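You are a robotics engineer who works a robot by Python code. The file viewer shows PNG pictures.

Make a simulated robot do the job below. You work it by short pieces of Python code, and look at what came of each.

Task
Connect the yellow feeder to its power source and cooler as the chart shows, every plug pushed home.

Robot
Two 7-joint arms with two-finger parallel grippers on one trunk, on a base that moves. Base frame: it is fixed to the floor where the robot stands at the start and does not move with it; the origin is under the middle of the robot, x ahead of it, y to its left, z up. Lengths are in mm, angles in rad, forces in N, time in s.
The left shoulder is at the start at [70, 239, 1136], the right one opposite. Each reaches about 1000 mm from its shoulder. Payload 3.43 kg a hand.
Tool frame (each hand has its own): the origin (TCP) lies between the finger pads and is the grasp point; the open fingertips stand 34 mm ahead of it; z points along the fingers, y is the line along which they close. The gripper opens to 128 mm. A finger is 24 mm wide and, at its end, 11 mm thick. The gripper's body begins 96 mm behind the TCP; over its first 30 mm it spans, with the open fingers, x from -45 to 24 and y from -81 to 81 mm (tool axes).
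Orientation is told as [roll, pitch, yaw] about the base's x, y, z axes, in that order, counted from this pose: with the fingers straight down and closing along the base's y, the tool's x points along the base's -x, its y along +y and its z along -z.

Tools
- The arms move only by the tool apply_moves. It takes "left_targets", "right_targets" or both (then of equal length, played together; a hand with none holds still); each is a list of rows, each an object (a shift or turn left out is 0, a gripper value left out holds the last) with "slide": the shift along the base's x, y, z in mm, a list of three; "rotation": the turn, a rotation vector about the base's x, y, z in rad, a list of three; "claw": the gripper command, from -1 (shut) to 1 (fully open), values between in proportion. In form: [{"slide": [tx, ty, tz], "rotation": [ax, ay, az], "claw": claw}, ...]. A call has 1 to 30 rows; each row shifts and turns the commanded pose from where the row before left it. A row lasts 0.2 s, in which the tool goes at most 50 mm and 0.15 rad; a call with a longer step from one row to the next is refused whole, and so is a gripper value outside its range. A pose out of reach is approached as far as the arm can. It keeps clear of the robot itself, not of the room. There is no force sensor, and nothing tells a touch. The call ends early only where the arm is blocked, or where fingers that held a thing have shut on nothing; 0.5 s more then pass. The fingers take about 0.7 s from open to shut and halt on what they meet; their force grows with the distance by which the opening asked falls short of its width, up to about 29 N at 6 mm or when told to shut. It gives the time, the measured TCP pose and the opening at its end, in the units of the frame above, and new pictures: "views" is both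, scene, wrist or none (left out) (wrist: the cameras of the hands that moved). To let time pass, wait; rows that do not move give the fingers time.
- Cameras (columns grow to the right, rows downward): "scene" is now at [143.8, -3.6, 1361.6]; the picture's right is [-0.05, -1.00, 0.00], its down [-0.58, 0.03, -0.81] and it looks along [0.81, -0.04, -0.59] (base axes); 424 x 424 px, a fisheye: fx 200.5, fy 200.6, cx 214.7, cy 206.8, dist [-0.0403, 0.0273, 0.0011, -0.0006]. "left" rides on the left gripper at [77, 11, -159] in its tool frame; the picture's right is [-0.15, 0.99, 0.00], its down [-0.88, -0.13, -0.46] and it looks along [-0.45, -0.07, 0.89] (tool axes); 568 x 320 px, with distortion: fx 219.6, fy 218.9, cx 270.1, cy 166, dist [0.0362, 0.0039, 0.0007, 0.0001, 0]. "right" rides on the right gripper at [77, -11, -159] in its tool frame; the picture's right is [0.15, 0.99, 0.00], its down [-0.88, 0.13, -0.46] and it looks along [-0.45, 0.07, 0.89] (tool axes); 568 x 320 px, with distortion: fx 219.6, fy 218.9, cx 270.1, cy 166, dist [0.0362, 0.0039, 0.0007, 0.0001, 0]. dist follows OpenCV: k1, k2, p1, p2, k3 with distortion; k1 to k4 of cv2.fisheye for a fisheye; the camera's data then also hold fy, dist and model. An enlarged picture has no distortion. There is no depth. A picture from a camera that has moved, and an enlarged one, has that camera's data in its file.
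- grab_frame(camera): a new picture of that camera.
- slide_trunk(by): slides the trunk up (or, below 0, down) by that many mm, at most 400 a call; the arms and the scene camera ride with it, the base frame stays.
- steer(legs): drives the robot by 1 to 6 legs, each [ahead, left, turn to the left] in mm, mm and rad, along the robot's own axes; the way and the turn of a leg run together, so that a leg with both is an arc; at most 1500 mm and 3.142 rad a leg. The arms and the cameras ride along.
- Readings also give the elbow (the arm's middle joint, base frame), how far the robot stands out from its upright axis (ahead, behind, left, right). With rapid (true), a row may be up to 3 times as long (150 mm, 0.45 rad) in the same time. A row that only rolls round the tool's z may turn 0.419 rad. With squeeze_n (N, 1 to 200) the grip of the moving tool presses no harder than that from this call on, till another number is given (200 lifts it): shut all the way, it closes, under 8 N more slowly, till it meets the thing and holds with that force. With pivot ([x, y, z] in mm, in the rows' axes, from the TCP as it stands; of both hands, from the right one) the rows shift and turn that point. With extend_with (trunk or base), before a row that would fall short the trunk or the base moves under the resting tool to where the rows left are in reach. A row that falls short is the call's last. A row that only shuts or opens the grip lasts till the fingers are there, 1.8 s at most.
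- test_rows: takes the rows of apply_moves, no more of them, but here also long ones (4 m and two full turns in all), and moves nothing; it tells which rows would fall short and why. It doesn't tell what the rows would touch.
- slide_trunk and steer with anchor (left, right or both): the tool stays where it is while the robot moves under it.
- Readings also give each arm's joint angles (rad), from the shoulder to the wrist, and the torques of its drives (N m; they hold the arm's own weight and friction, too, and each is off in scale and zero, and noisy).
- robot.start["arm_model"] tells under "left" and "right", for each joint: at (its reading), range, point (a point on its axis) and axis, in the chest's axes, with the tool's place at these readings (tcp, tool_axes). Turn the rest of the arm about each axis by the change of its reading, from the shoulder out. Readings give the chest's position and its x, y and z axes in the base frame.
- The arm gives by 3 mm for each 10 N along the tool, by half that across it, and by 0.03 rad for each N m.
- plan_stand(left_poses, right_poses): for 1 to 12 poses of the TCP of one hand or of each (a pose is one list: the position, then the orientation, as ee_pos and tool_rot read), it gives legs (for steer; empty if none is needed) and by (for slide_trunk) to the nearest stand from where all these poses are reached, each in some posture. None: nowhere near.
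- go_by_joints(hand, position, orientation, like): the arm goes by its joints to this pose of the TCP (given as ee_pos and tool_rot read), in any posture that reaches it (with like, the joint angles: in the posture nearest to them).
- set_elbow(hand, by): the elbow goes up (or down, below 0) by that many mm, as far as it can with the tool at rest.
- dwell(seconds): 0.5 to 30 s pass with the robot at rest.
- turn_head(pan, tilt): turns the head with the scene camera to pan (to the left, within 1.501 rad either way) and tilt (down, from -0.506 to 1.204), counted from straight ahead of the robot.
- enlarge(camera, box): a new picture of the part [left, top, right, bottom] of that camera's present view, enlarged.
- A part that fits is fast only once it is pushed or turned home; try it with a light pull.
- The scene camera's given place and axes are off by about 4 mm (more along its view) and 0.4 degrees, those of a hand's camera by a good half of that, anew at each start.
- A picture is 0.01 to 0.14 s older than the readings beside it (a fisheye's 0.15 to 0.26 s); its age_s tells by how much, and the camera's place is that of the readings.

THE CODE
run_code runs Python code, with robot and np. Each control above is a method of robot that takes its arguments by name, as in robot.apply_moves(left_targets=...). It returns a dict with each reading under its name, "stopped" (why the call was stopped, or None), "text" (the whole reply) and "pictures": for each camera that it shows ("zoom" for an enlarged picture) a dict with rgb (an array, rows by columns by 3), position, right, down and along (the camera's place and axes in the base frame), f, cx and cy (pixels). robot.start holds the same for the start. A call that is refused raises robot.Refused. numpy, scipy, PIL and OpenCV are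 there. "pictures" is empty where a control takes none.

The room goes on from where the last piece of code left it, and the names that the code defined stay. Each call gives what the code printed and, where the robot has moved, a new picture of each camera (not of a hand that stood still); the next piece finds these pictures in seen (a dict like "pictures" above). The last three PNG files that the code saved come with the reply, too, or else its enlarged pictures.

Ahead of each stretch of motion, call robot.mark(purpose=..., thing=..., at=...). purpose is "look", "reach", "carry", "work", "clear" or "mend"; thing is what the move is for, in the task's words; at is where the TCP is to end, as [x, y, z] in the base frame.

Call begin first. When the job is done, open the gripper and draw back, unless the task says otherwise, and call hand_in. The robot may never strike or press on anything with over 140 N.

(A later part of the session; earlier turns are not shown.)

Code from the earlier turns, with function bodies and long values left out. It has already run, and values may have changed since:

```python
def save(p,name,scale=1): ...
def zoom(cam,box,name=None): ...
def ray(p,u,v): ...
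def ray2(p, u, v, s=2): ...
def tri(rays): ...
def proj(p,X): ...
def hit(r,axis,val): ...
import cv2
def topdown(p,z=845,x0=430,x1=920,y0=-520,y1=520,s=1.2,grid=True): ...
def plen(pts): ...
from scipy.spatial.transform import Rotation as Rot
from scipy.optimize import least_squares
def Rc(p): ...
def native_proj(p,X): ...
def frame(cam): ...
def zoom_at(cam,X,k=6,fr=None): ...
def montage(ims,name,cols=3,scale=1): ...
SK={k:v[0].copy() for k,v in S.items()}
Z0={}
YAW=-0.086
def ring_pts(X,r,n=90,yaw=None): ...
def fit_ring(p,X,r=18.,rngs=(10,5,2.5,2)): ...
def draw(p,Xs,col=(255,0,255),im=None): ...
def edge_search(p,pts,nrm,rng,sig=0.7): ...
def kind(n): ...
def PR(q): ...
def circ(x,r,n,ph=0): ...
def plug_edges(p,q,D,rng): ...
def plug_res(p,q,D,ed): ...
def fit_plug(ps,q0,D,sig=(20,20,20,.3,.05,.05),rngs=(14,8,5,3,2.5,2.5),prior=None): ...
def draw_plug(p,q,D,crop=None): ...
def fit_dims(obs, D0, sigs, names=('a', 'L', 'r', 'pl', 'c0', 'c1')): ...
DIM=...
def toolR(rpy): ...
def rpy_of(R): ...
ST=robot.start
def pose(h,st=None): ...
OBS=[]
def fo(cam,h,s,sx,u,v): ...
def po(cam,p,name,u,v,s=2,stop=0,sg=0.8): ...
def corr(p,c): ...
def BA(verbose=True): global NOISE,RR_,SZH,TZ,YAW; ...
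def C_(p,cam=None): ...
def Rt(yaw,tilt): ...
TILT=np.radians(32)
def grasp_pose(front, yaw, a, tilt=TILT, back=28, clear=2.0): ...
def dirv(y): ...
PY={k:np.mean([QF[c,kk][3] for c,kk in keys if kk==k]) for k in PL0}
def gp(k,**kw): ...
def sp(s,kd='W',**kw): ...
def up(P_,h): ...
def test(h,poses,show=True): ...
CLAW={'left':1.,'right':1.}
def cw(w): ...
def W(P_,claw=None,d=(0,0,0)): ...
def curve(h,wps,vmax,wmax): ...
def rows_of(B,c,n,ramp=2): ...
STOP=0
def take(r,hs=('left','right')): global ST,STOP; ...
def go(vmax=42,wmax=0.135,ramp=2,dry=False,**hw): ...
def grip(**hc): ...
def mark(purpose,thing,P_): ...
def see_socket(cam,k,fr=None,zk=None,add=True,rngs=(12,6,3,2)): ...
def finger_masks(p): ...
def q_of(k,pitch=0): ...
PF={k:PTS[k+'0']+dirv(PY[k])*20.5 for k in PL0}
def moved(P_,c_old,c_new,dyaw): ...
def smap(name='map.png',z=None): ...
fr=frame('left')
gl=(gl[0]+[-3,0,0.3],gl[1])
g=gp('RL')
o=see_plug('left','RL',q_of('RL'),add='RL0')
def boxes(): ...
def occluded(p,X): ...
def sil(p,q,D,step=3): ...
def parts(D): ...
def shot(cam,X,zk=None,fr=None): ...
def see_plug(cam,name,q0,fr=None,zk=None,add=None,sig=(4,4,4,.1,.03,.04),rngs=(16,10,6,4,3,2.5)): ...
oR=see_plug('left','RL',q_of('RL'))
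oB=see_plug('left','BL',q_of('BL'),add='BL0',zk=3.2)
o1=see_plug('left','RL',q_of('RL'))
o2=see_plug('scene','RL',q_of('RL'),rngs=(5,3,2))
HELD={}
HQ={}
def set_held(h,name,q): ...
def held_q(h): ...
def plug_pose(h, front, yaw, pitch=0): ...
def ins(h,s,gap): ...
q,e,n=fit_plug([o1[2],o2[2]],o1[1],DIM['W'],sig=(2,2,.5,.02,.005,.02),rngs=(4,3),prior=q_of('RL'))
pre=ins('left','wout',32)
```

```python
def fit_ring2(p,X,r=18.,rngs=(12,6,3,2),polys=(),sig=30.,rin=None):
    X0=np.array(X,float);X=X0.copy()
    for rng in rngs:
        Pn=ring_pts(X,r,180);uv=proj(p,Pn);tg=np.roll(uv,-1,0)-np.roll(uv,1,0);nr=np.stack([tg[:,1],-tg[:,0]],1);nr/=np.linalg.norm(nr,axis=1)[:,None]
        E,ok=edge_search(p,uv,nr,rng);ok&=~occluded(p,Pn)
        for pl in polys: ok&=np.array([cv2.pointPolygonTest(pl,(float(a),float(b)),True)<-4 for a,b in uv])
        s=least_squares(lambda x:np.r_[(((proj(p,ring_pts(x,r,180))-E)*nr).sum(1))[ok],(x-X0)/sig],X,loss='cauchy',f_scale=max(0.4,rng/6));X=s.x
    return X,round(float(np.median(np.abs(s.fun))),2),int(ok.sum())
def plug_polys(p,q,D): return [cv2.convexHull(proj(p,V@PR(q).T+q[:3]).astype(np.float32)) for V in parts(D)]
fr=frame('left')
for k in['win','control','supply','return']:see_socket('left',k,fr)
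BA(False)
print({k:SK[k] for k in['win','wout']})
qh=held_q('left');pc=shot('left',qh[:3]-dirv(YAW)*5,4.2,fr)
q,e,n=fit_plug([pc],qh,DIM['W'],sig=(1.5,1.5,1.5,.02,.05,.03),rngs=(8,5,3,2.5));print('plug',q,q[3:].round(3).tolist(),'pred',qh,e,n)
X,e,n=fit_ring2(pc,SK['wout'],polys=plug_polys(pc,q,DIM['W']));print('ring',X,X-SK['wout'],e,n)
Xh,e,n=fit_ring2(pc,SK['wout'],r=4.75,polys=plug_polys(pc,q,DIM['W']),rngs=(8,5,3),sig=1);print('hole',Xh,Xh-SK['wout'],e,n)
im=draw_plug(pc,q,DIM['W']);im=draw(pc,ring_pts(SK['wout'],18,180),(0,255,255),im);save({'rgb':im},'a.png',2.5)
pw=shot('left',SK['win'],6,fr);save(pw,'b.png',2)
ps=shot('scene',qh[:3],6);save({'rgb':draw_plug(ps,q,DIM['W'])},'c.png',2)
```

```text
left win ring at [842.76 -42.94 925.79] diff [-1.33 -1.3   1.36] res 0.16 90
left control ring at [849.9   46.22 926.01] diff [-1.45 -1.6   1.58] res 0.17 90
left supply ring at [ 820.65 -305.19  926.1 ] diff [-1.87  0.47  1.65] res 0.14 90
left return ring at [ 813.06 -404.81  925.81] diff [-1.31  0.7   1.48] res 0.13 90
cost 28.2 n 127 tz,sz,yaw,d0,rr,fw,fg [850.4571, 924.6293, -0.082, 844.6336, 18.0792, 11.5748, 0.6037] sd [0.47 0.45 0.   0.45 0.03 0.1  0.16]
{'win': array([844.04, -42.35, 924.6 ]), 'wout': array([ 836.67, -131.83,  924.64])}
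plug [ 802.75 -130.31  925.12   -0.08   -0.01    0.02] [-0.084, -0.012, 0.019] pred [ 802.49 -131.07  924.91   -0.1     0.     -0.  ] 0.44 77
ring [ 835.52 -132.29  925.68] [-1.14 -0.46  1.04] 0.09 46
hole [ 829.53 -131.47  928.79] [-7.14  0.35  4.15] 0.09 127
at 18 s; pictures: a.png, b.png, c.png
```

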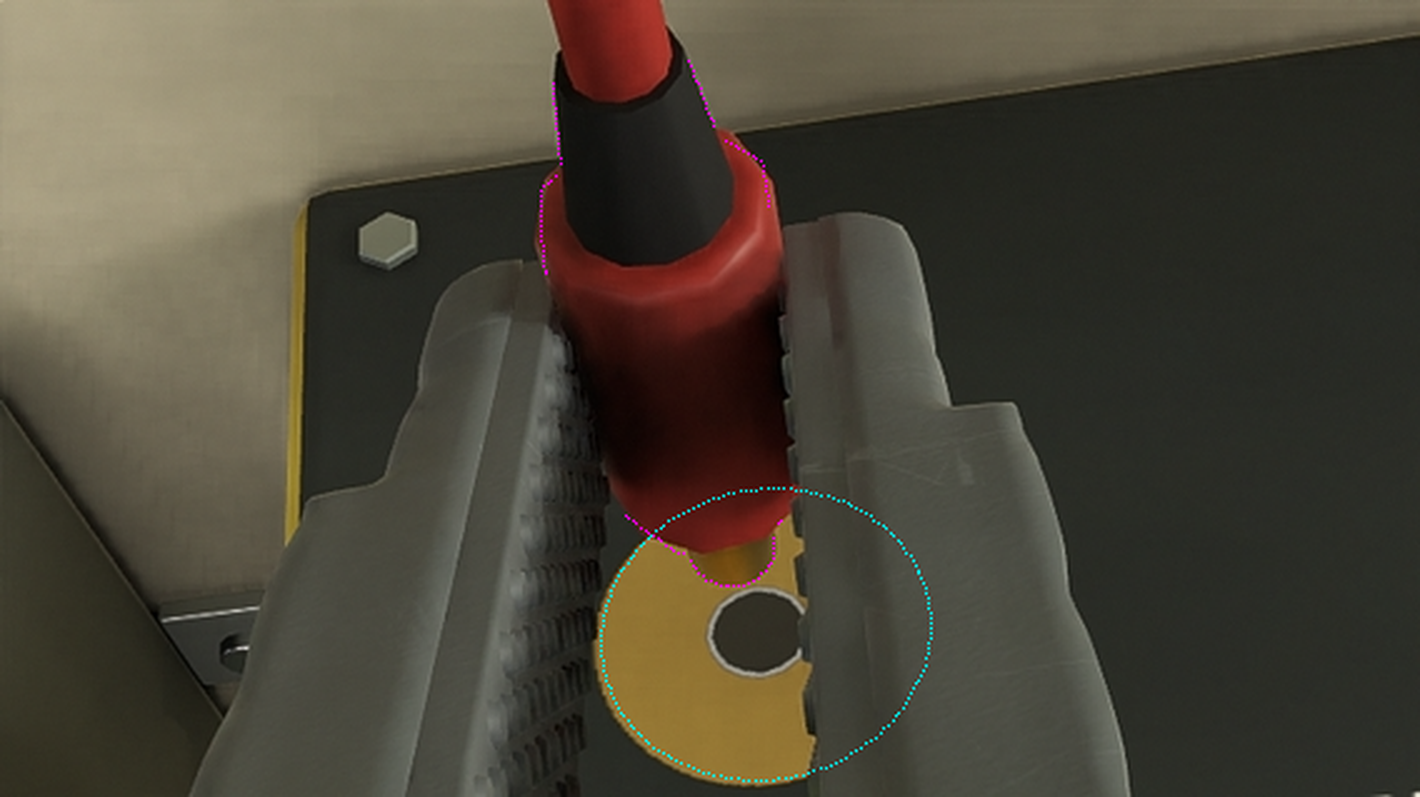

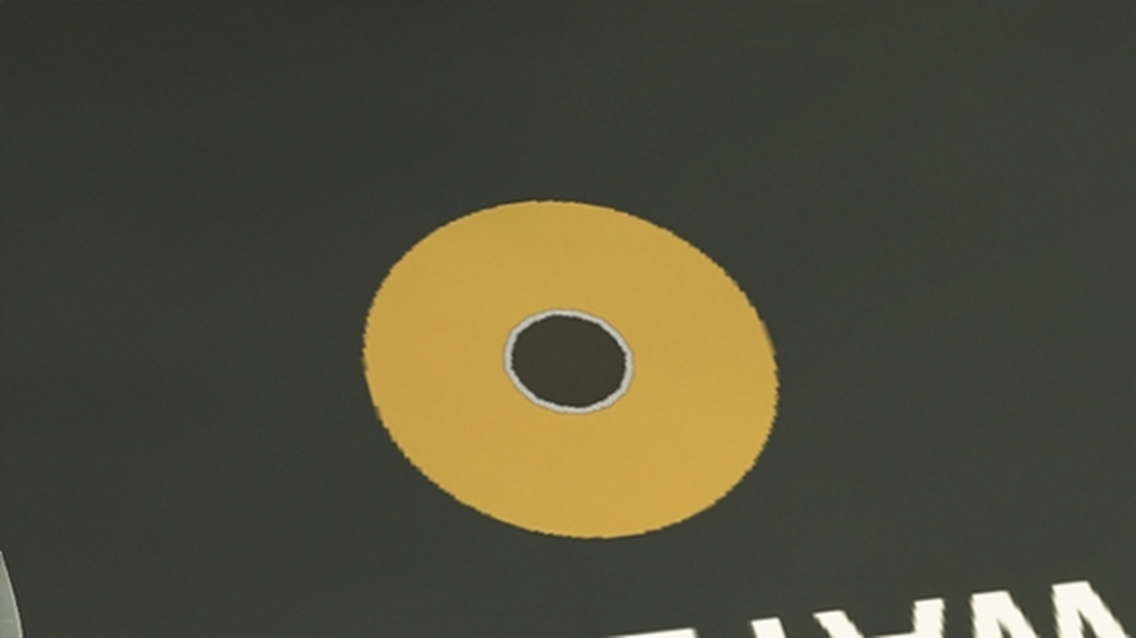

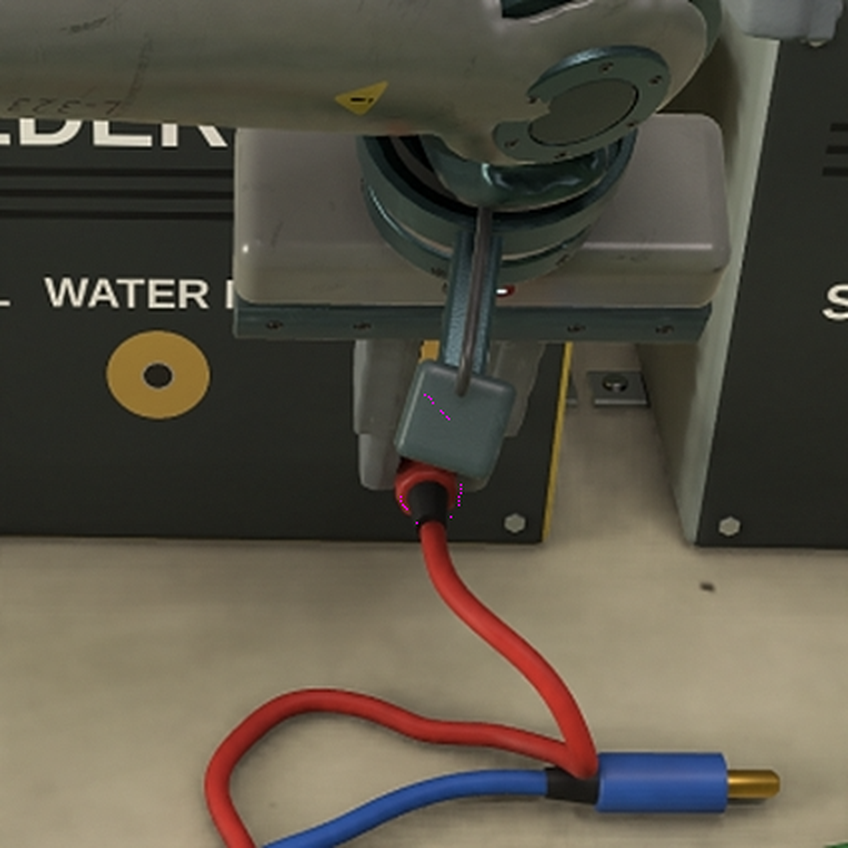

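```python
r=robot.grab_frame(camera='left');print([k for k in r.keys()])
CT={}
for h in('left','right'):
    t,R=pose(h,robot.start);p=robot.start['pictures'][h];CT[h]=(R.T@(p['position']-t),R.T@Rc(p))
def campose(h,fr):
    R=Rc(fr)@CT[h][1].T;return fr['position']-R@CT[h][0],R
t,R=campose('left',r['pictures']['left']);print(t,rpy_of(R).round(4).tolist(),ST['left_ee_pos'],ST['left_tool_rot'])
def axes(): return np.stack([dirv(YAW),dirv(YAW+np.pi/2),[0,0,1.]])
NB={'wout':['win','supply'],'win':['wout','control'],'control':['win','power'],'power':['control','remote'],'remote':['plus','power'],'plus':['remote','minus'],'supply':['return','wout'],'return':['supply','wout']}
FULL={}
def align(h,s,name='a.png',sig=(1.5,1.5,1.5,.02,.04,.03)):
    fr=frame(h);t,R=campose(h,fr);D=DIM[kind(HELD[h])]
    qh=np.r_[t+R@HQ[h][0],Rot.from_matrix(R@HQ[h][1]).as_euler('ZYX')]
    pc=shot(h,qh[:3]-dirv(YAW)*12,4.2,fr)
    q,e,n=fit_plug([pc],qh,D,sig=sig,rngs=(8,5,3,2.5))
    print(' plug shift in hand (along,left,up)',axes()@(q[:3]-qh[:3]),'yaw-err,pitch',round(q[3]-YAW,3),round(q[4],3),e,n)
    offs=[]
    for k in NB[s]:
        pk=shot(h,SK[k],5,fr)
        if pk is None:continue
        pol=plug_polys(pk,np.r_[SK[k],YAW,0,0],DIM[kind(FULL[k])]) if k in FULL else ()
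        X,e,n=fit_ring2(pk,SK[k],18.05,polys=pol,sig=3.);print(' nb',k,axes()@(X-SK[k]),e,n)
        if e<0.35 and n>70:offs.append((X-SK[k],n*(90/np.linalg.norm(SK[k]-SK[s]))**2))
    off=sum(o*w for o,w in offs)/sum(w for o,w in offs) if offs else np.zeros(3)
    X,e,n=fit_ring2(pc,SK[s]+off,18.05,polys=plug_polys(pc,q,D),sig=0.3 if offs else 1.,rngs=(8,5,3,2));print(' own',axes()@(X-SK[s]),e,n)
    tip=q[:3]+PR(q)[:,0]*D['pl']*0.5
    d=axes()@(X-tip);d[0]=dirv(YAW)@(X-q[:3]);print(' gap, left, up to go:',d)
    im=draw_plug(pc,q,D);im=draw(pc,ring_pts(X,18,180),(0,255,255),im);save({'rgb':im},name,2)
    return d
def nudge(h,d,n=3,claw=None):
    v=axes().T@np.array(d,float);w=np.sin(np.pi*(np.arange(n)+.5)/n);w/=w.sum()
    return take(robot.apply_moves(**{h+'_targets':[{'slide':(v*x).tolist()} for x in w]}),[h])
set_held('left','RL',q)
d=align('left','wout')
mark('work','red cable plug into feeder WATER OUT',ins('left','wout',0))
nudge('left',[d[0]-20,d[1],d[2]],2)
d=align('left','wout')
```

```text
['stopped', 'text', 'taken', 'pictures']
[ 767.48 -127.09  954.27] [-0.0031, -0.5569, -0.0815] [767.2, -126.6, 952.6] [-0.004, -0.556, -0.082]
in hand [-15.84  -0.62  42.2 ] axis [-0.856, 0.0, 0.517]
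 plug shift in hand (along,left,up) [-0.79  0.47 -1.4 ] yaw-err,pitch -0.001 -0.01 0.54 78
 nb win [-0.57 -0.56  0.83] 0.13 180
 nb supply [-1.11  0.48  1.08] 0.19 180
 own [-0.71 -0.54  0.82] 0.11 25
 gap, left, up to go: [33.67  0.66 -0.05]
left t 18.8 [ 782.  -127.7  950.4] [-0.003, -0.557, -0.08] w 18.2 q [ 1.78 -0.08 -1.9   1.13 -1.76  1.11 -1.9 ]
 plug shift in hand (along,left,up) [-1.02  0.5  -1.23] yaw-err,pitch -0.003 -0.008 0.58 83
 nb win [ 0.15 -1.65  0.01] 0.15 180
 nb supply [-0.46 -0.56  0.6 ] 0.18 180
 own [ 0.02 -1.65  0.1 ] 0.11 32
 gap, left, up to go: [19.8   0.28  2.16]
at 19 s; pictures: scene, left, a.png
```

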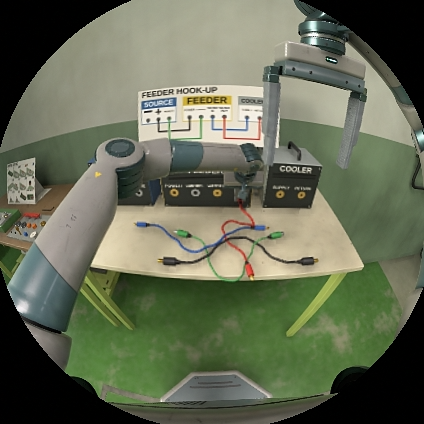

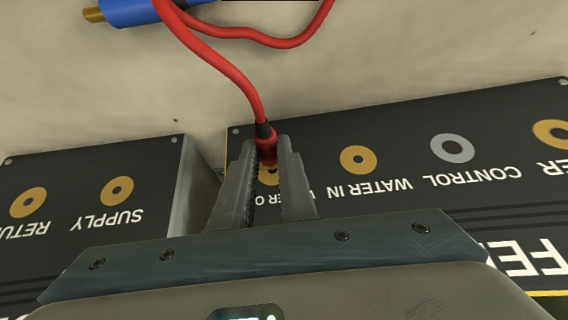

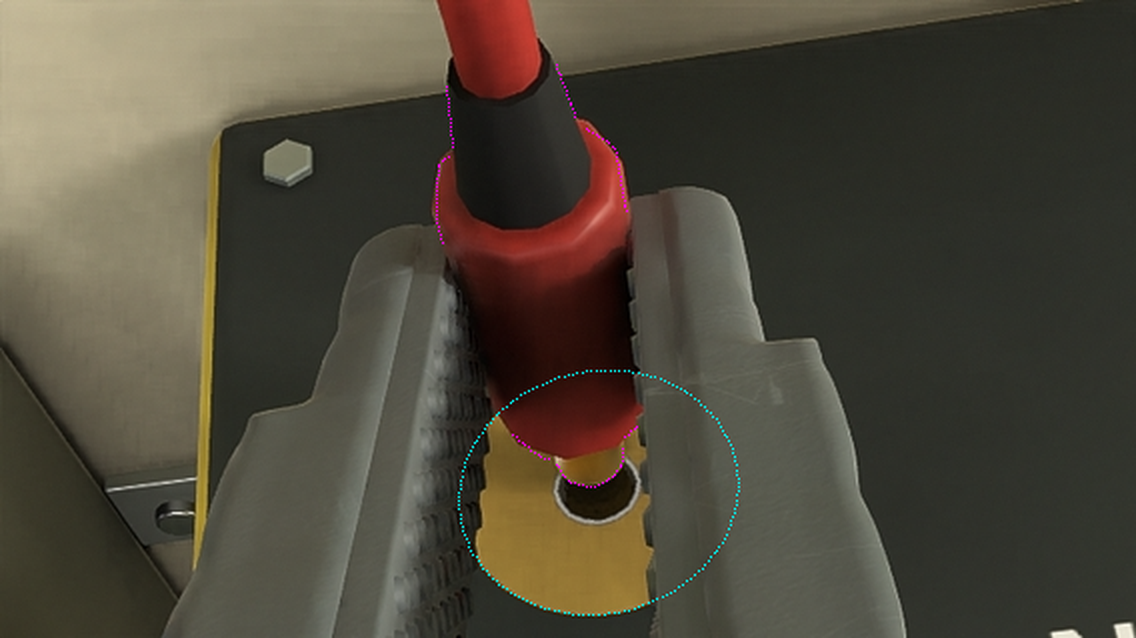

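```python
def set_held(h,name,q):
    t,R=campose(h,frame(h));HELD[h]=name;HQ[h]=(R.T@(q[:3]-t),R.T@PR(q));print('in hand',HQ[h][0],'axis',HQ[h][1][:,0].round(3).tolist())
HQ['left']=(HQ['left'][0]+pose('left')[1].T@(axes().T@[-0.7,0.5,-1.4]),HQ['left'][1])
def steps(h,ds,**kw):
    r=take(robot.apply_moves(**{h+'_targets':[{'slide':(axes().T@np.array(d,float)).tolist()} for d in ds]},**kw),[h]);print('  torques',r[h+'_joint torques']);return r
print(ST['left_joint torques'])
steps('left',[[0.7,0.25,1.7],[1.5,0,0.4],[3,0,0]])
d=align('left','wout')
```

```text
[28.5, 2.05, 6.96, -2.87, -0.55, -0.33, -0.06]
left t 20.0 [ 788.5 -128.   953. ] [-0.005, -0.556, -0.083] w 18.2 q [ 1.78 -0.09 -1.9   1.1  -1.75  1.11 -1.93]
  torques [29.39, 3.97, 6.03, -3.67, -0.68, -0.08, 0.03]
 plug shift in hand (along,left,up) [-0.41 -0.05 -0.23] yaw-err,pitch -0.008 0.018 0.56 79
 nb win [-0.33 -1.32  0.27] 0.13 180
 nb supply [-1.06 -0.17  0.43] 0.19 180
 own [-0.51 -1.28  0.22] 0.1 30
 gap, left, up to go: [13.89  0.01  0.29]
at 20 s; pictures: scene, left, a.png
```

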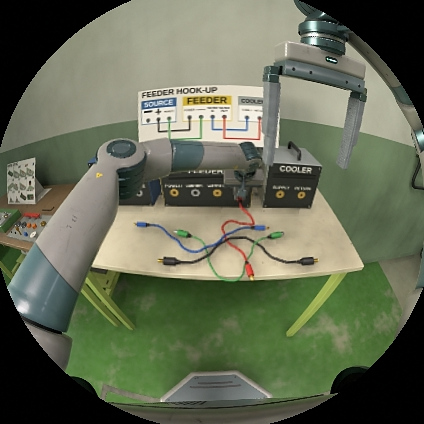

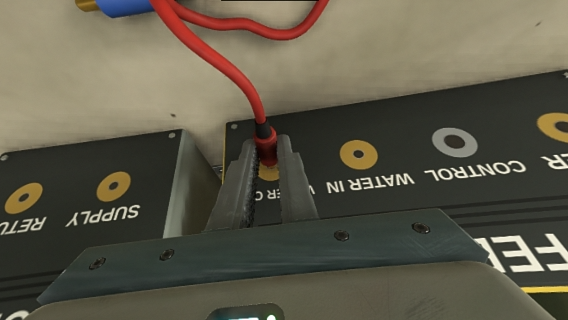

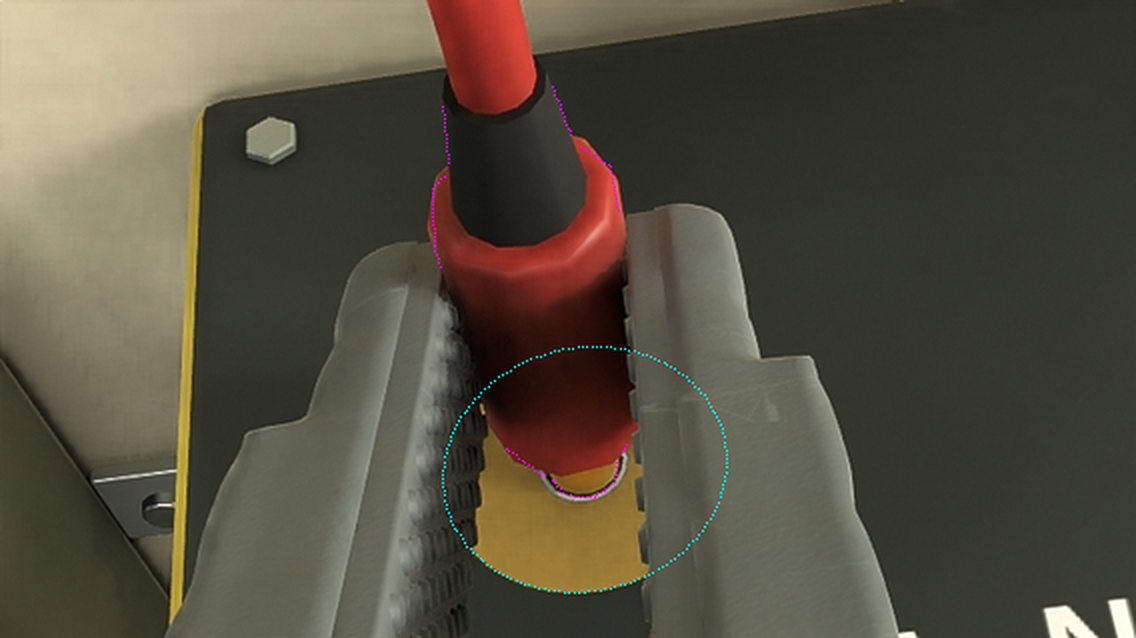

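```python
_boxes=boxes
def boxes(): return _boxes()+[(SK['win'],axes().T,np.array([-1.,-600,-80]),np.array([200,700,110]))]
def jac(h,st=None):
    st=st or ST;M=robot.start['arm_model'][h];q=np.array(st[h+'_joint angles']);R=np.eye(3);t=np.zeros(3);ax=[];pt=[]
    for i in range(7):
        a=np.array(M['axis'][i]);p=np.array(M['point'][i]);ax.append(R@a);pt.append(R@p+t)
        Ri=Rot.from_rotvec(a*(q[i]-M['at'][i])).as_matrix();t=R@(p-Ri@p)+t;R=R@Ri
    tip=R@(np.array(M['tcp'])+np.array(M['tool_axes'][2])*32)+t
    return np.array([np.cross(a,tip-p) for a,p in zip(ax,pt)])/1000
def force(h,t0): return axes()@np.linalg.lstsq(jac(h)/np.array([1,1,1,1,.3,.3,.3])[:,None],(np.array(ST[h+'_joint torques'])-t0)/np.array([1,1,1,1,.3,.3,.3]),rcond=None)[0]
T0=np.array(ST['left_joint torques'])
steps('left',[[3,0,0],[5,0,0],[5,0,0],[3,0,0],[2,0,0]]);print('F',force('left',T0))
d=align('left','wout')
```

```text
left t 21.3 [ 802.7 -128.5  954.5] [-0.003, -0.544, -0.081] w 18.2 q [ 1.76 -0.12 -1.89  0.99 -1.72  1.12 -2.02]
  torques [32.43, 6.7, 5.63, -7.25, -2.92, -1.94, -0.06]
F [13.24 -2.04  0.28]
 plug shift in hand (along,left,up) [-0.85  0.35 -0.09] yaw-err,pitch -0.0 0.038 0.6 59
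 nb win [0. 0. 0.] 0.0 0
 nb supply [0. 0. 0.] 0.0 0
 own [0. 0. 0.] 0.0 0
 gap, left, up to go: [0.35 1.15 1.  ]
at 21 s; pictures: scene, left, a.png
```

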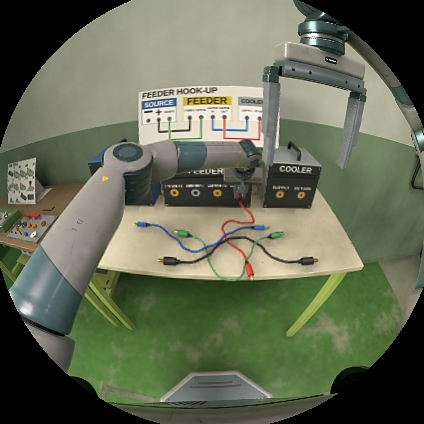

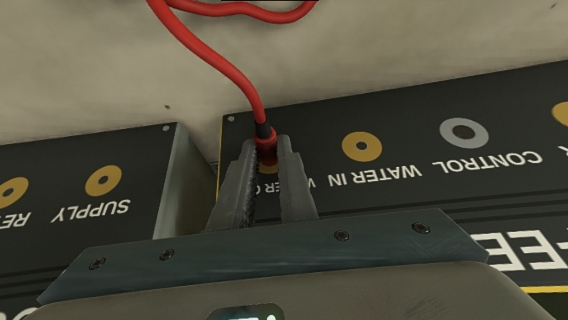

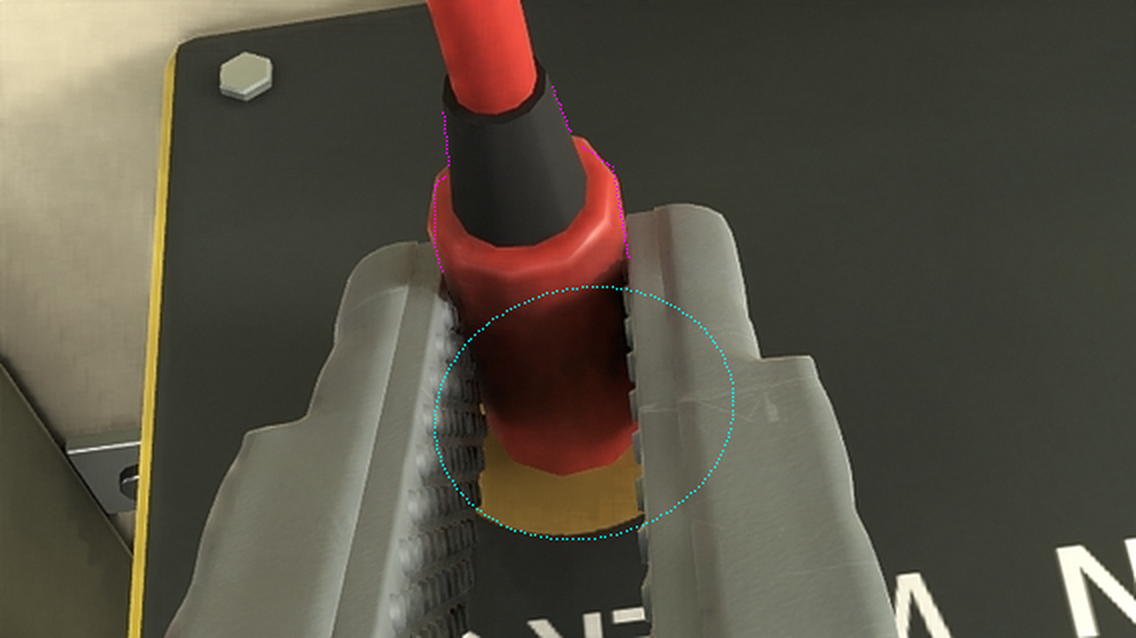

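```python
_fr2=fit_ring2
def fit_ring2(p,*a,**k):
    if 'sm' not in p: edge_search(p,np.array([[5.,5]]),np.array([[1.,0]]),2)
    return _fr2({**p,'boxes':p['boxes'][:-1]},*a,**k)
def camgap(h,s):
    # place of the socket relative to the nominal held plug front, from the neighbouring rings only
    fr=frame(h);t,R=campose(h,fr);offs=[]
    for k in NB[s]:
        pk=shot(h,SK[k],5,fr)
        if pk is None:continue
        pol=plug_polys(pk,np.r_[SK[k],YAW,0,0],DIM[kind(FULL[k])]) if k in FULL else ()
        X,e,n=fit_ring2(pk,SK[k],18.05,polys=pol,sig=3.)
        if e<0.35 and n>70:offs.append((X-SK[k],n*(90/np.linalg.norm(SK[k]-SK[s]))**2))
    off=sum(o*w for o,w in offs)/sum(w for o,w in offs) if offs else np.zeros(3)
    d=axes()@(SK[s]+off-(t+R@HQ[h][0]));print('  camgap',d,len(offs));return d
camgap('left','wout')
steps('left',[[1.5,0,0],[1.5,0,0]]);print('F',force('left',T0));camgap('left','wout')
d=align('left','wout')
```

```text
camgap [-0.61  0.23 -0.17] 2
left t 22.0 [ 802.8 -128.5  954.6] [-0.004, -0.54, -0.082] w 18.2 q [ 1.76 -0.12 -1.89  0.98 -1.71  1.12 -2.03]
  torques [32.16, 7.07, 4.95, -8.88, -3.77, -2.66, -0.09]
F [19.35 -3.17 -1.71]
  camgap [-0.8   0.24 -0.11] 2
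 plug shift in hand (along,left,up) [ 0.33 -0.89 -1.02] yaw-err,pitch -0.019 0.02 0.93 77
 nb win [-1.03 -1.82 -1.  ] 0.16 180
 nb supply [-1.46 -0.56 -0.73] 0.15 180
 own [-1.14 -1.76 -0.98] 0.1 26
 gap, left, up to go: [-1.14  1.1   1.04]
at 22 s; pictures: scene, a.png
```

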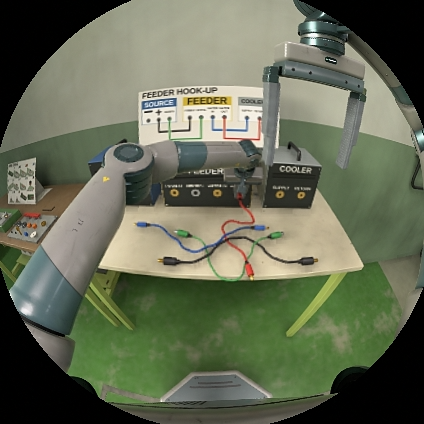

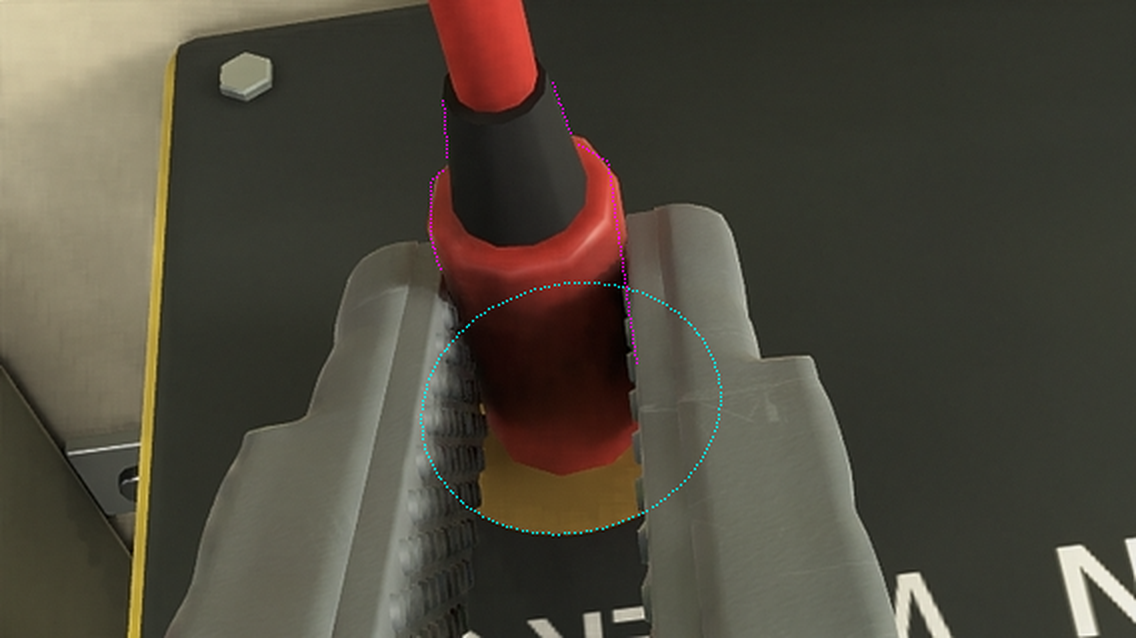

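```python
steps('left',[[-3,0,0],[-4,0,0],[-2,0,0]]);print('F',force('left',T0));camgap('left','wout');
```

```text
left t 22.9 [ 802.8 -129.5  951.9] [-0.006, -0.557, -0.081] w 18.2 q [ 1.77 -0.11 -1.89  1.03 -1.74  1.11 -1.98]
  torques [29.35, 2.77, 6.5, -3.35, -0.34, -0.02, -0.07]
F [-1.94 -0.5   0.53]
  camgap [-0.64  0.25  0.01] 2
at 23 s; pictures: scene, 182_zoom.png, 183_zoom.png
```

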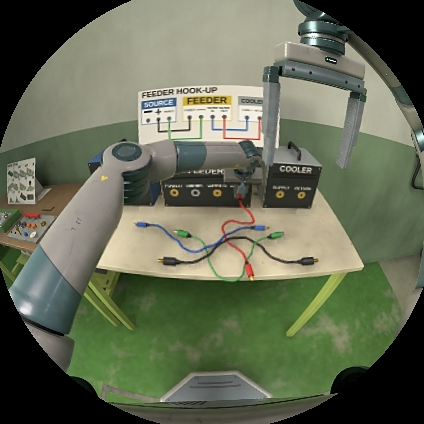

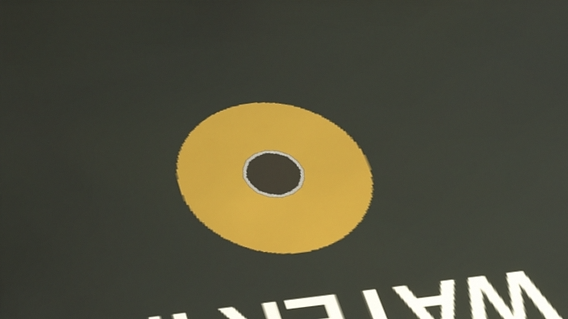

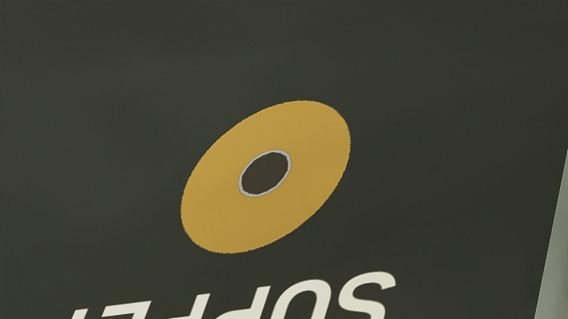

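```python
steps('left',[[-1,0,0],[-1,0,0]]);print('F',force('left',T0));camgap('left','wout');smap();
```

```text
left t 23.6 [ 802.6 -129.3  951.7] [-0.006, -0.563, -0.08] w 18.2 q [ 1.77 -0.1  -1.9   1.04 -1.75  1.1  -1.97]
  torques [28.0, 2.92, 6.03, -1.12, 0.44, 0.97, 0.05]
F [-7.46  1.63  0.18]
  camgap [-0.7   0.18  0.11] 2
at 24 s; pictures: scene, map.png
```

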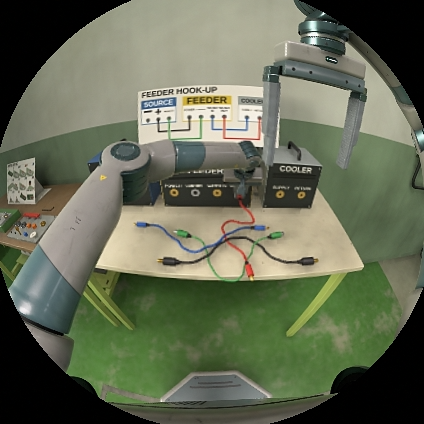

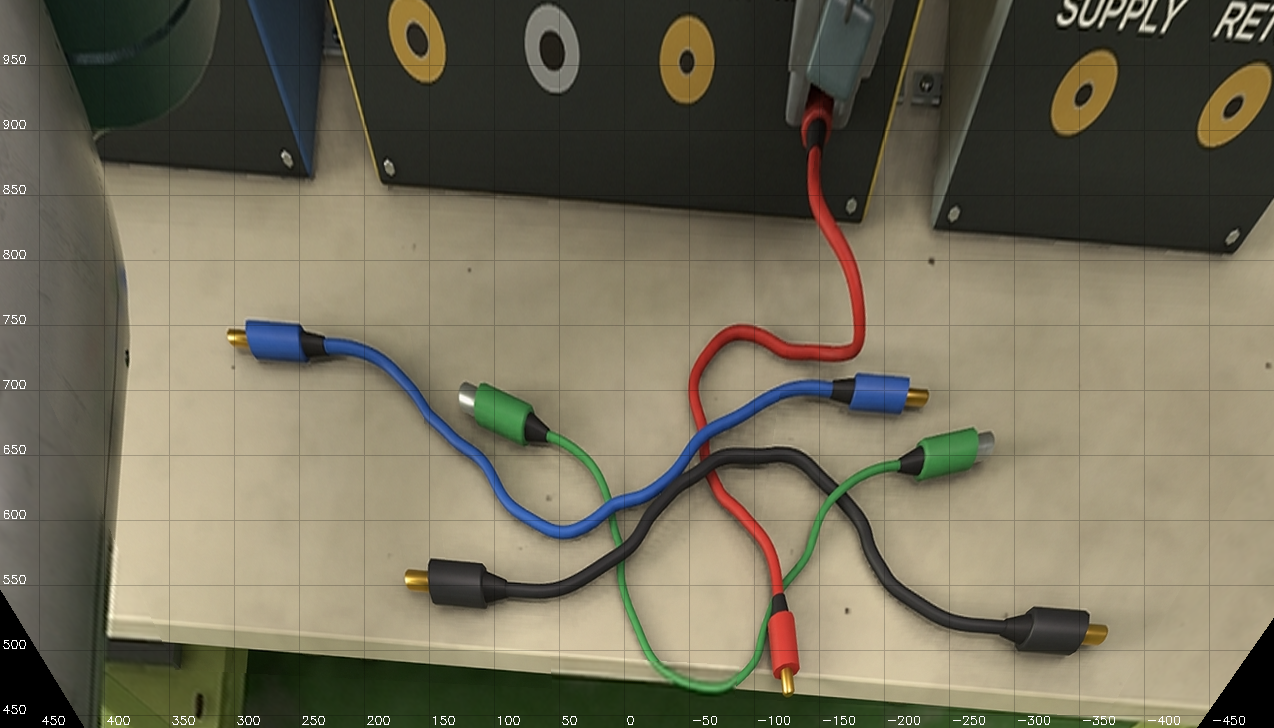

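```python
FULL['wout']='RL'
def locate(name,c,yaw,cams=('scene',),pitch_sig=.01,zsig=.4,save_as=None):
    D=DIM[kind(name)];c=np.array([c[0],c[1],TZ+D['a']]);ps=[p for p in (shot(cm,c) for cm in cams) if p is not None];best=None
    for dx,dy,dw in[(0,0,0),(4,0,0),(-4,0,0),(0,4,0),(0,-4,0),(0,0,.15),(0,0,-.15)]:
        q0=np.r_[c+[dx,dy,0]+dirv(yaw+dw)*20,yaw+dw,0,0]
        q,e,n=fit_plug(ps,q0,D,sig=(10,10,zsig,.3,pitch_sig,.02),rngs=(10,6,4,2.5))
        sc=sum(np.exp(-(plug_res(p,q,D,plug_edges(p,q,D,2.5))/.5)**2).sum() for p in ps)
        if best is None or sc>best[0]:best=(sc,q,e,n)
    _,q,e,n=best;print(name,'front',q[:3],q[3:].round(3).tolist(),e,n)
    PF[name]=q[:3].copy();PY[name]=q[3];QL[name]=q
    if save_as:montage([draw_plug(p,q,D) for p in ps],save_as,2,1.6)
    return q
QL={}
locate('BL',(735,270),1.45,save_as='a.png')
def release(h,what,relax=3.0,w=42):
    mark('clear',what,up(pose(h),50))
    r=robot.apply_moves(**{h+'_targets':[{'slide':(dirv(YAW)*relax).tolist()},{'claw':cw(w)}]});CLAW[h]=cw(w);take(r,[h])
release('left','red cable plug')
cur=pose('left');g=gp('BL')
mark('reach','blue cable plug',g)
go(left=[W(cur,None,(-18,2,42)),np.r_[735,80,1010,0,-TILT,0.8,np.nan],W(g,None,(0,-8,50)),W(g)]);
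o=see_plug('left','BL',QL['BL'],sig=(4,4,.7,.1,.01,.02));save({'rgb':o[0]},'b.png',1.5)
smap();
```

```text
BL front [734.89 283.82 859.7 ] [1.482, 0.0, 0.01] 0.29 62
left t 24.5 [ 803.4 -127.9  953.2] [-0.004, -0.557, -0.085] w 42.2 q [ 1.77 -0.11 -1.89  1.03 -1.74  1.11 -1.99]
left t 28.4 [731.4 250.1 886.9] [0.003, -0.558, 1.487] w 42.2 q [ 1.79  0.29 -2.13  1.26 -1.59  1.58 -0.74]
  rows 17 err [-0.32  1.98 -0.75] [0.003, 0.001, 0.005]
left BL [734.44 283.05 860.6 ] [1.488, -0.001, 0.039] diff [-0.45 -0.77  0.9 ] res 0.45 129
at 28 s; pictures: scene, left, a.png, b.png, map.png
```

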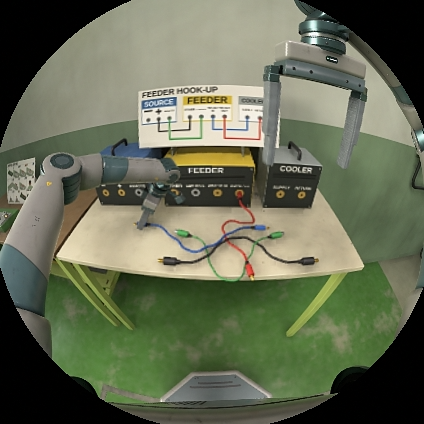

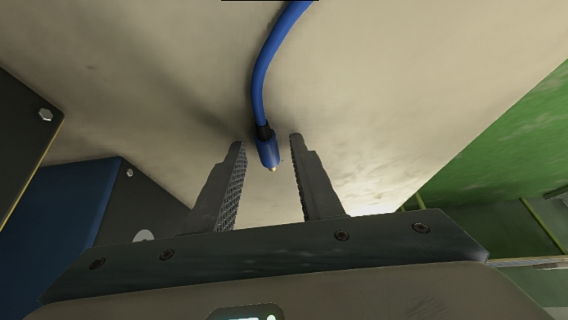

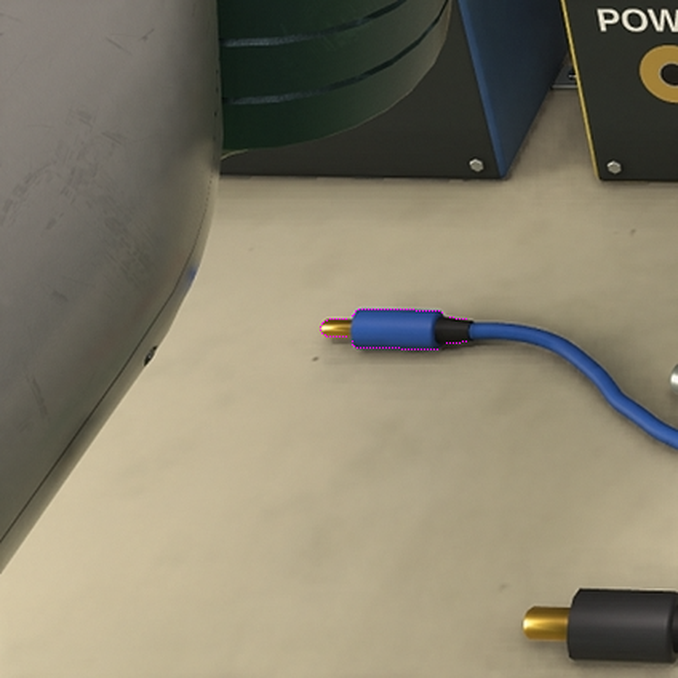

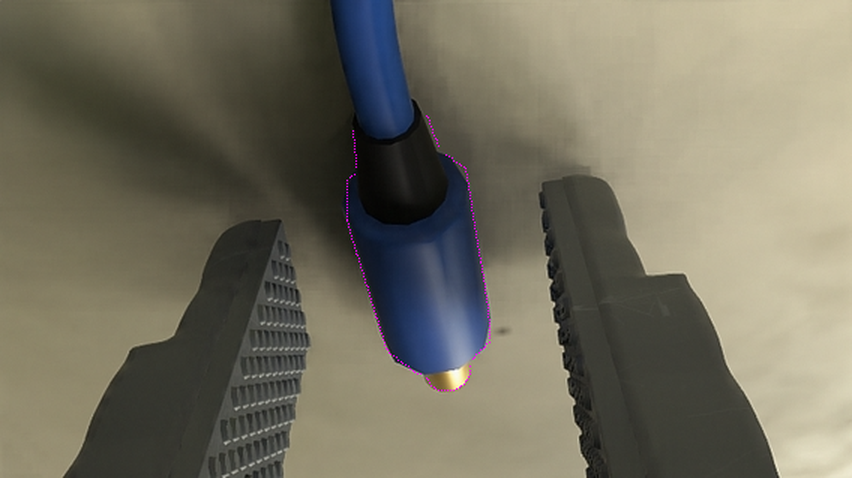

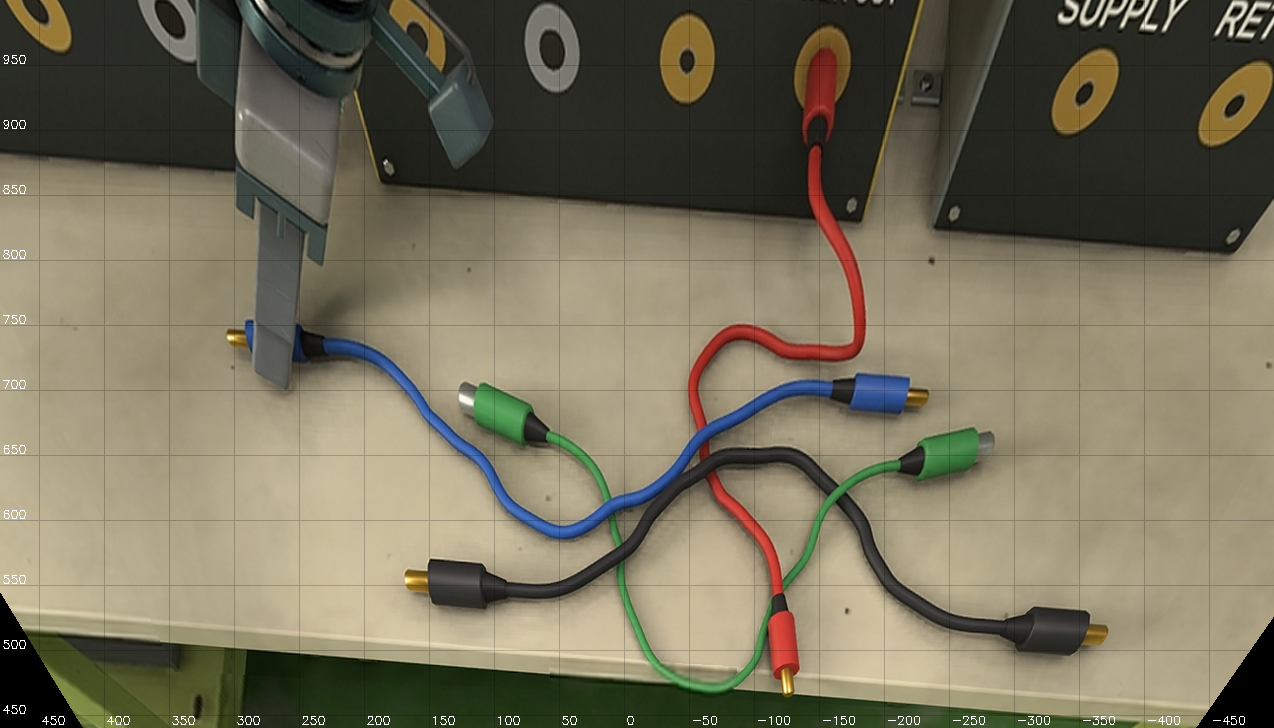

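```python
grip(left=-1)
def take_hold(h,name,save_as=None):
    t,R=campose(h,frame(h));q0=QL[name].copy();loc=R.T@(q0[:3]-t);loc[1]=0;q0[:3]=t+R@loc;q0[3]=rpy_of(R)[2]
    o=see_plug(h,name,q0,sig=(2,2,.7,.01,.01,.02),zk=4,rngs=(10,6,4,3,2.5));set_held(h,name,o[1])
    if save_as:save({'rgb':o[0]},save_as,1.5)
    return o
take_hold('left','BL')
pre=ins('left','win',23)
mark('carry','blue cable plug to feeder WATER IN',pre)
go(left=[W(g,None,(0,-8,55)),W(plug_pose('left',[765,190,1020],0.9)),W(plug_pose('left',[790,50,1040],0.25)),W(pre,None,(-14,14,35)),W(pre,None,(-8,0.6,1)),W(pre,None,(0,0,1))],vmax=36);
d=align('left','win')
smap();
```

```text
left t 29.1 [731.5 250.6 886.7] [0.003, -0.559, 1.484] w 18.1 q [ 1.79  0.29 -2.13  1.26 -1.59  1.58 -0.74]
left BL [736.15 285.12 859.39] [1.486, -0.0, 0.009] diff [ 0.1   1.41 -0.3 ] res 0.62 87
in hand [-16.2    0.02  42.03] axis [-0.848, -0.0, 0.53]
left t 33.2 [784.3 -40.2 954.5] [-0.005, -0.558, -0.078] w 18.1 q [ 1.82  0.12 -1.92  1.33 -1.8   1.09 -1.88]
  rows 18 err [-0.93 -2.66  1.83] [-0.005, 0.0, 0.004]
 plug shift in hand (along,left,up) [ 0.64  0.2  -0.57] yaw-err,pitch 0.01 -0.01 0.63 72
 nb wout [-0.1  -1.15 -0.86] 0.11 141
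 nb control [ 0.27 -1.36 -0.96] 0.13 180
 own [ 0.11 -1.21 -0.91] 0.1 34
 gap, left, up to go: [22.63  2.16 -3.13]
at 33 s; pictures: scene, left, a.png, map.png
```

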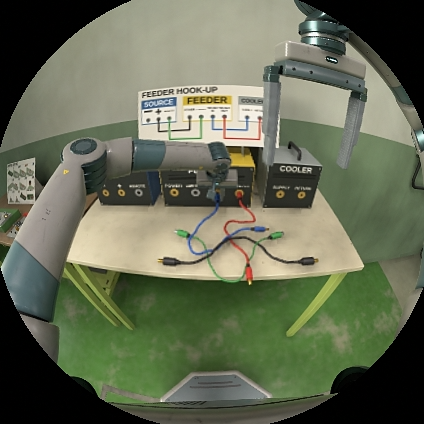

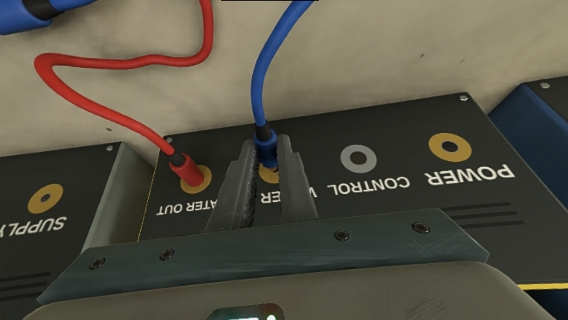

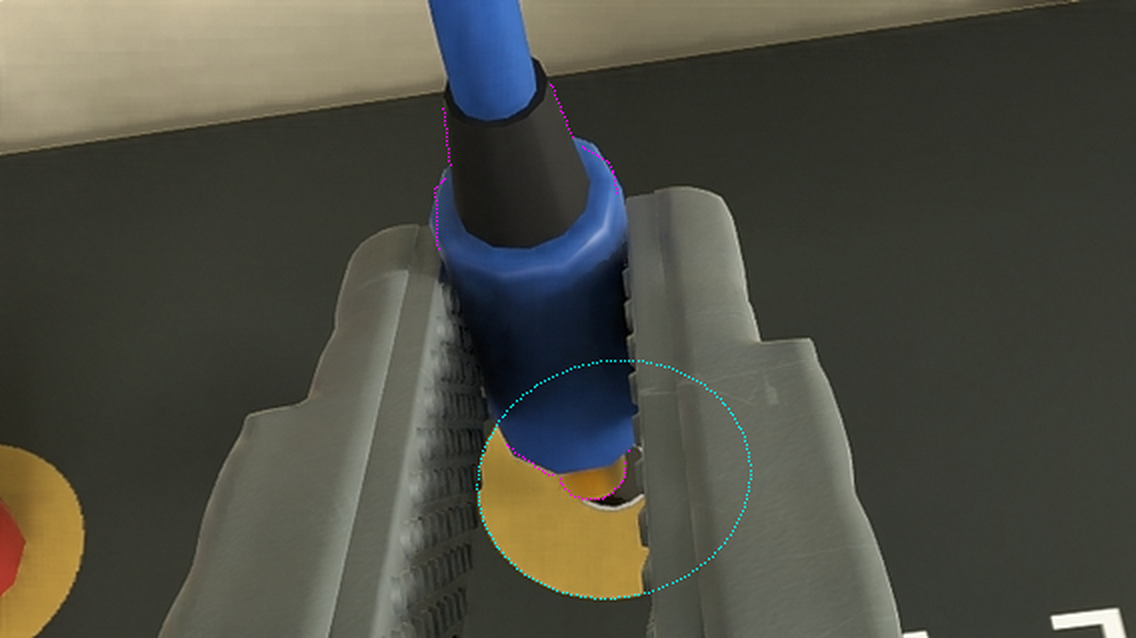

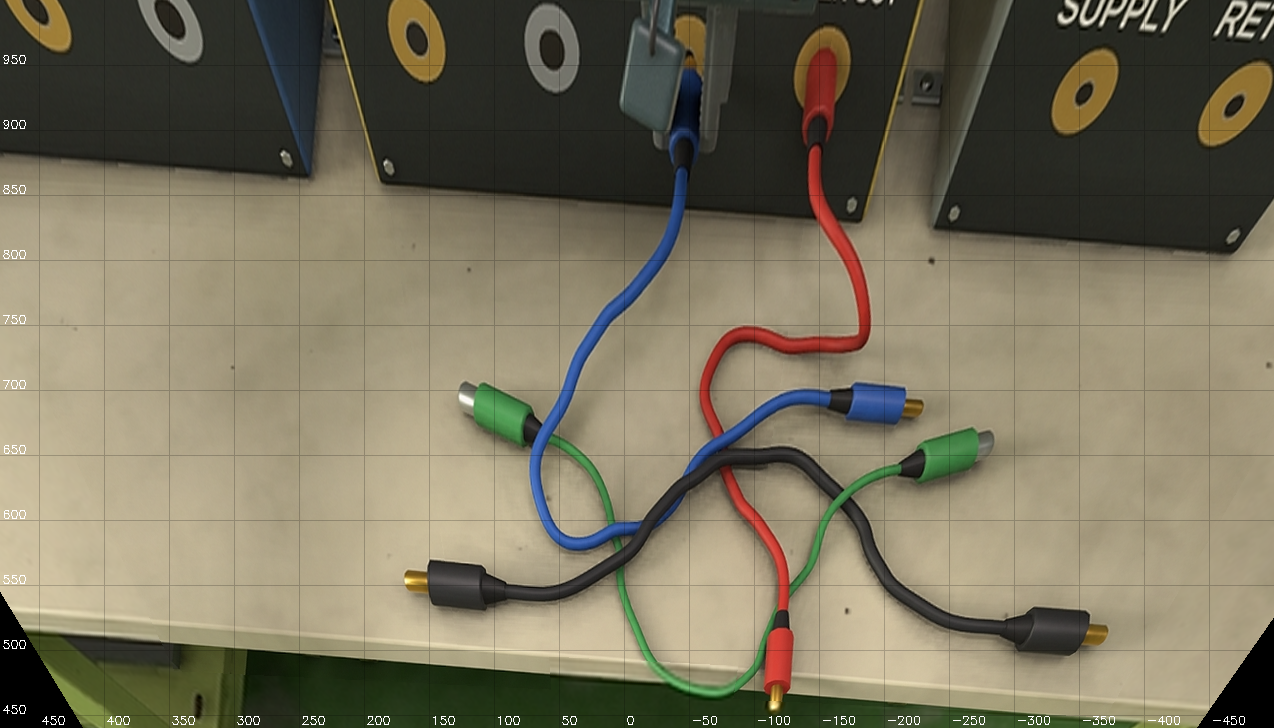

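```python
mark('work','blue cable plug into feeder WATER IN',ins('left','win',0))
steps('left',[[1.5,1.5,-1.8],[1.8,0.6,-0.7]])
d=align('left','win')
```

```text
left t 34.3 [789.6 -37.7 952.5] [-0.005, -0.558, -0.078] w 18.1 q [ 1.81  0.12 -1.92  1.32 -1.8   1.09 -1.89]
  torques [29.11, 1.71, 7.67, -2.83, -0.47, -0.41, -0.1]
 plug shift in hand (along,left,up) [ 0.72  0.07 -0.53] yaw-err,pitch 0.008 -0.014 0.61 72
 nb wout [ 0.13 -0.64 -0.36] 0.13 142
 nb control [ 0.32 -0.79 -0.46] 0.13 180
 own [ 0.24 -0.67 -0.41] 0.08 31
 gap, left, up to go: [18.71 -0.05 -0.37]
at 34 s; pictures: scene, left, a.png
```

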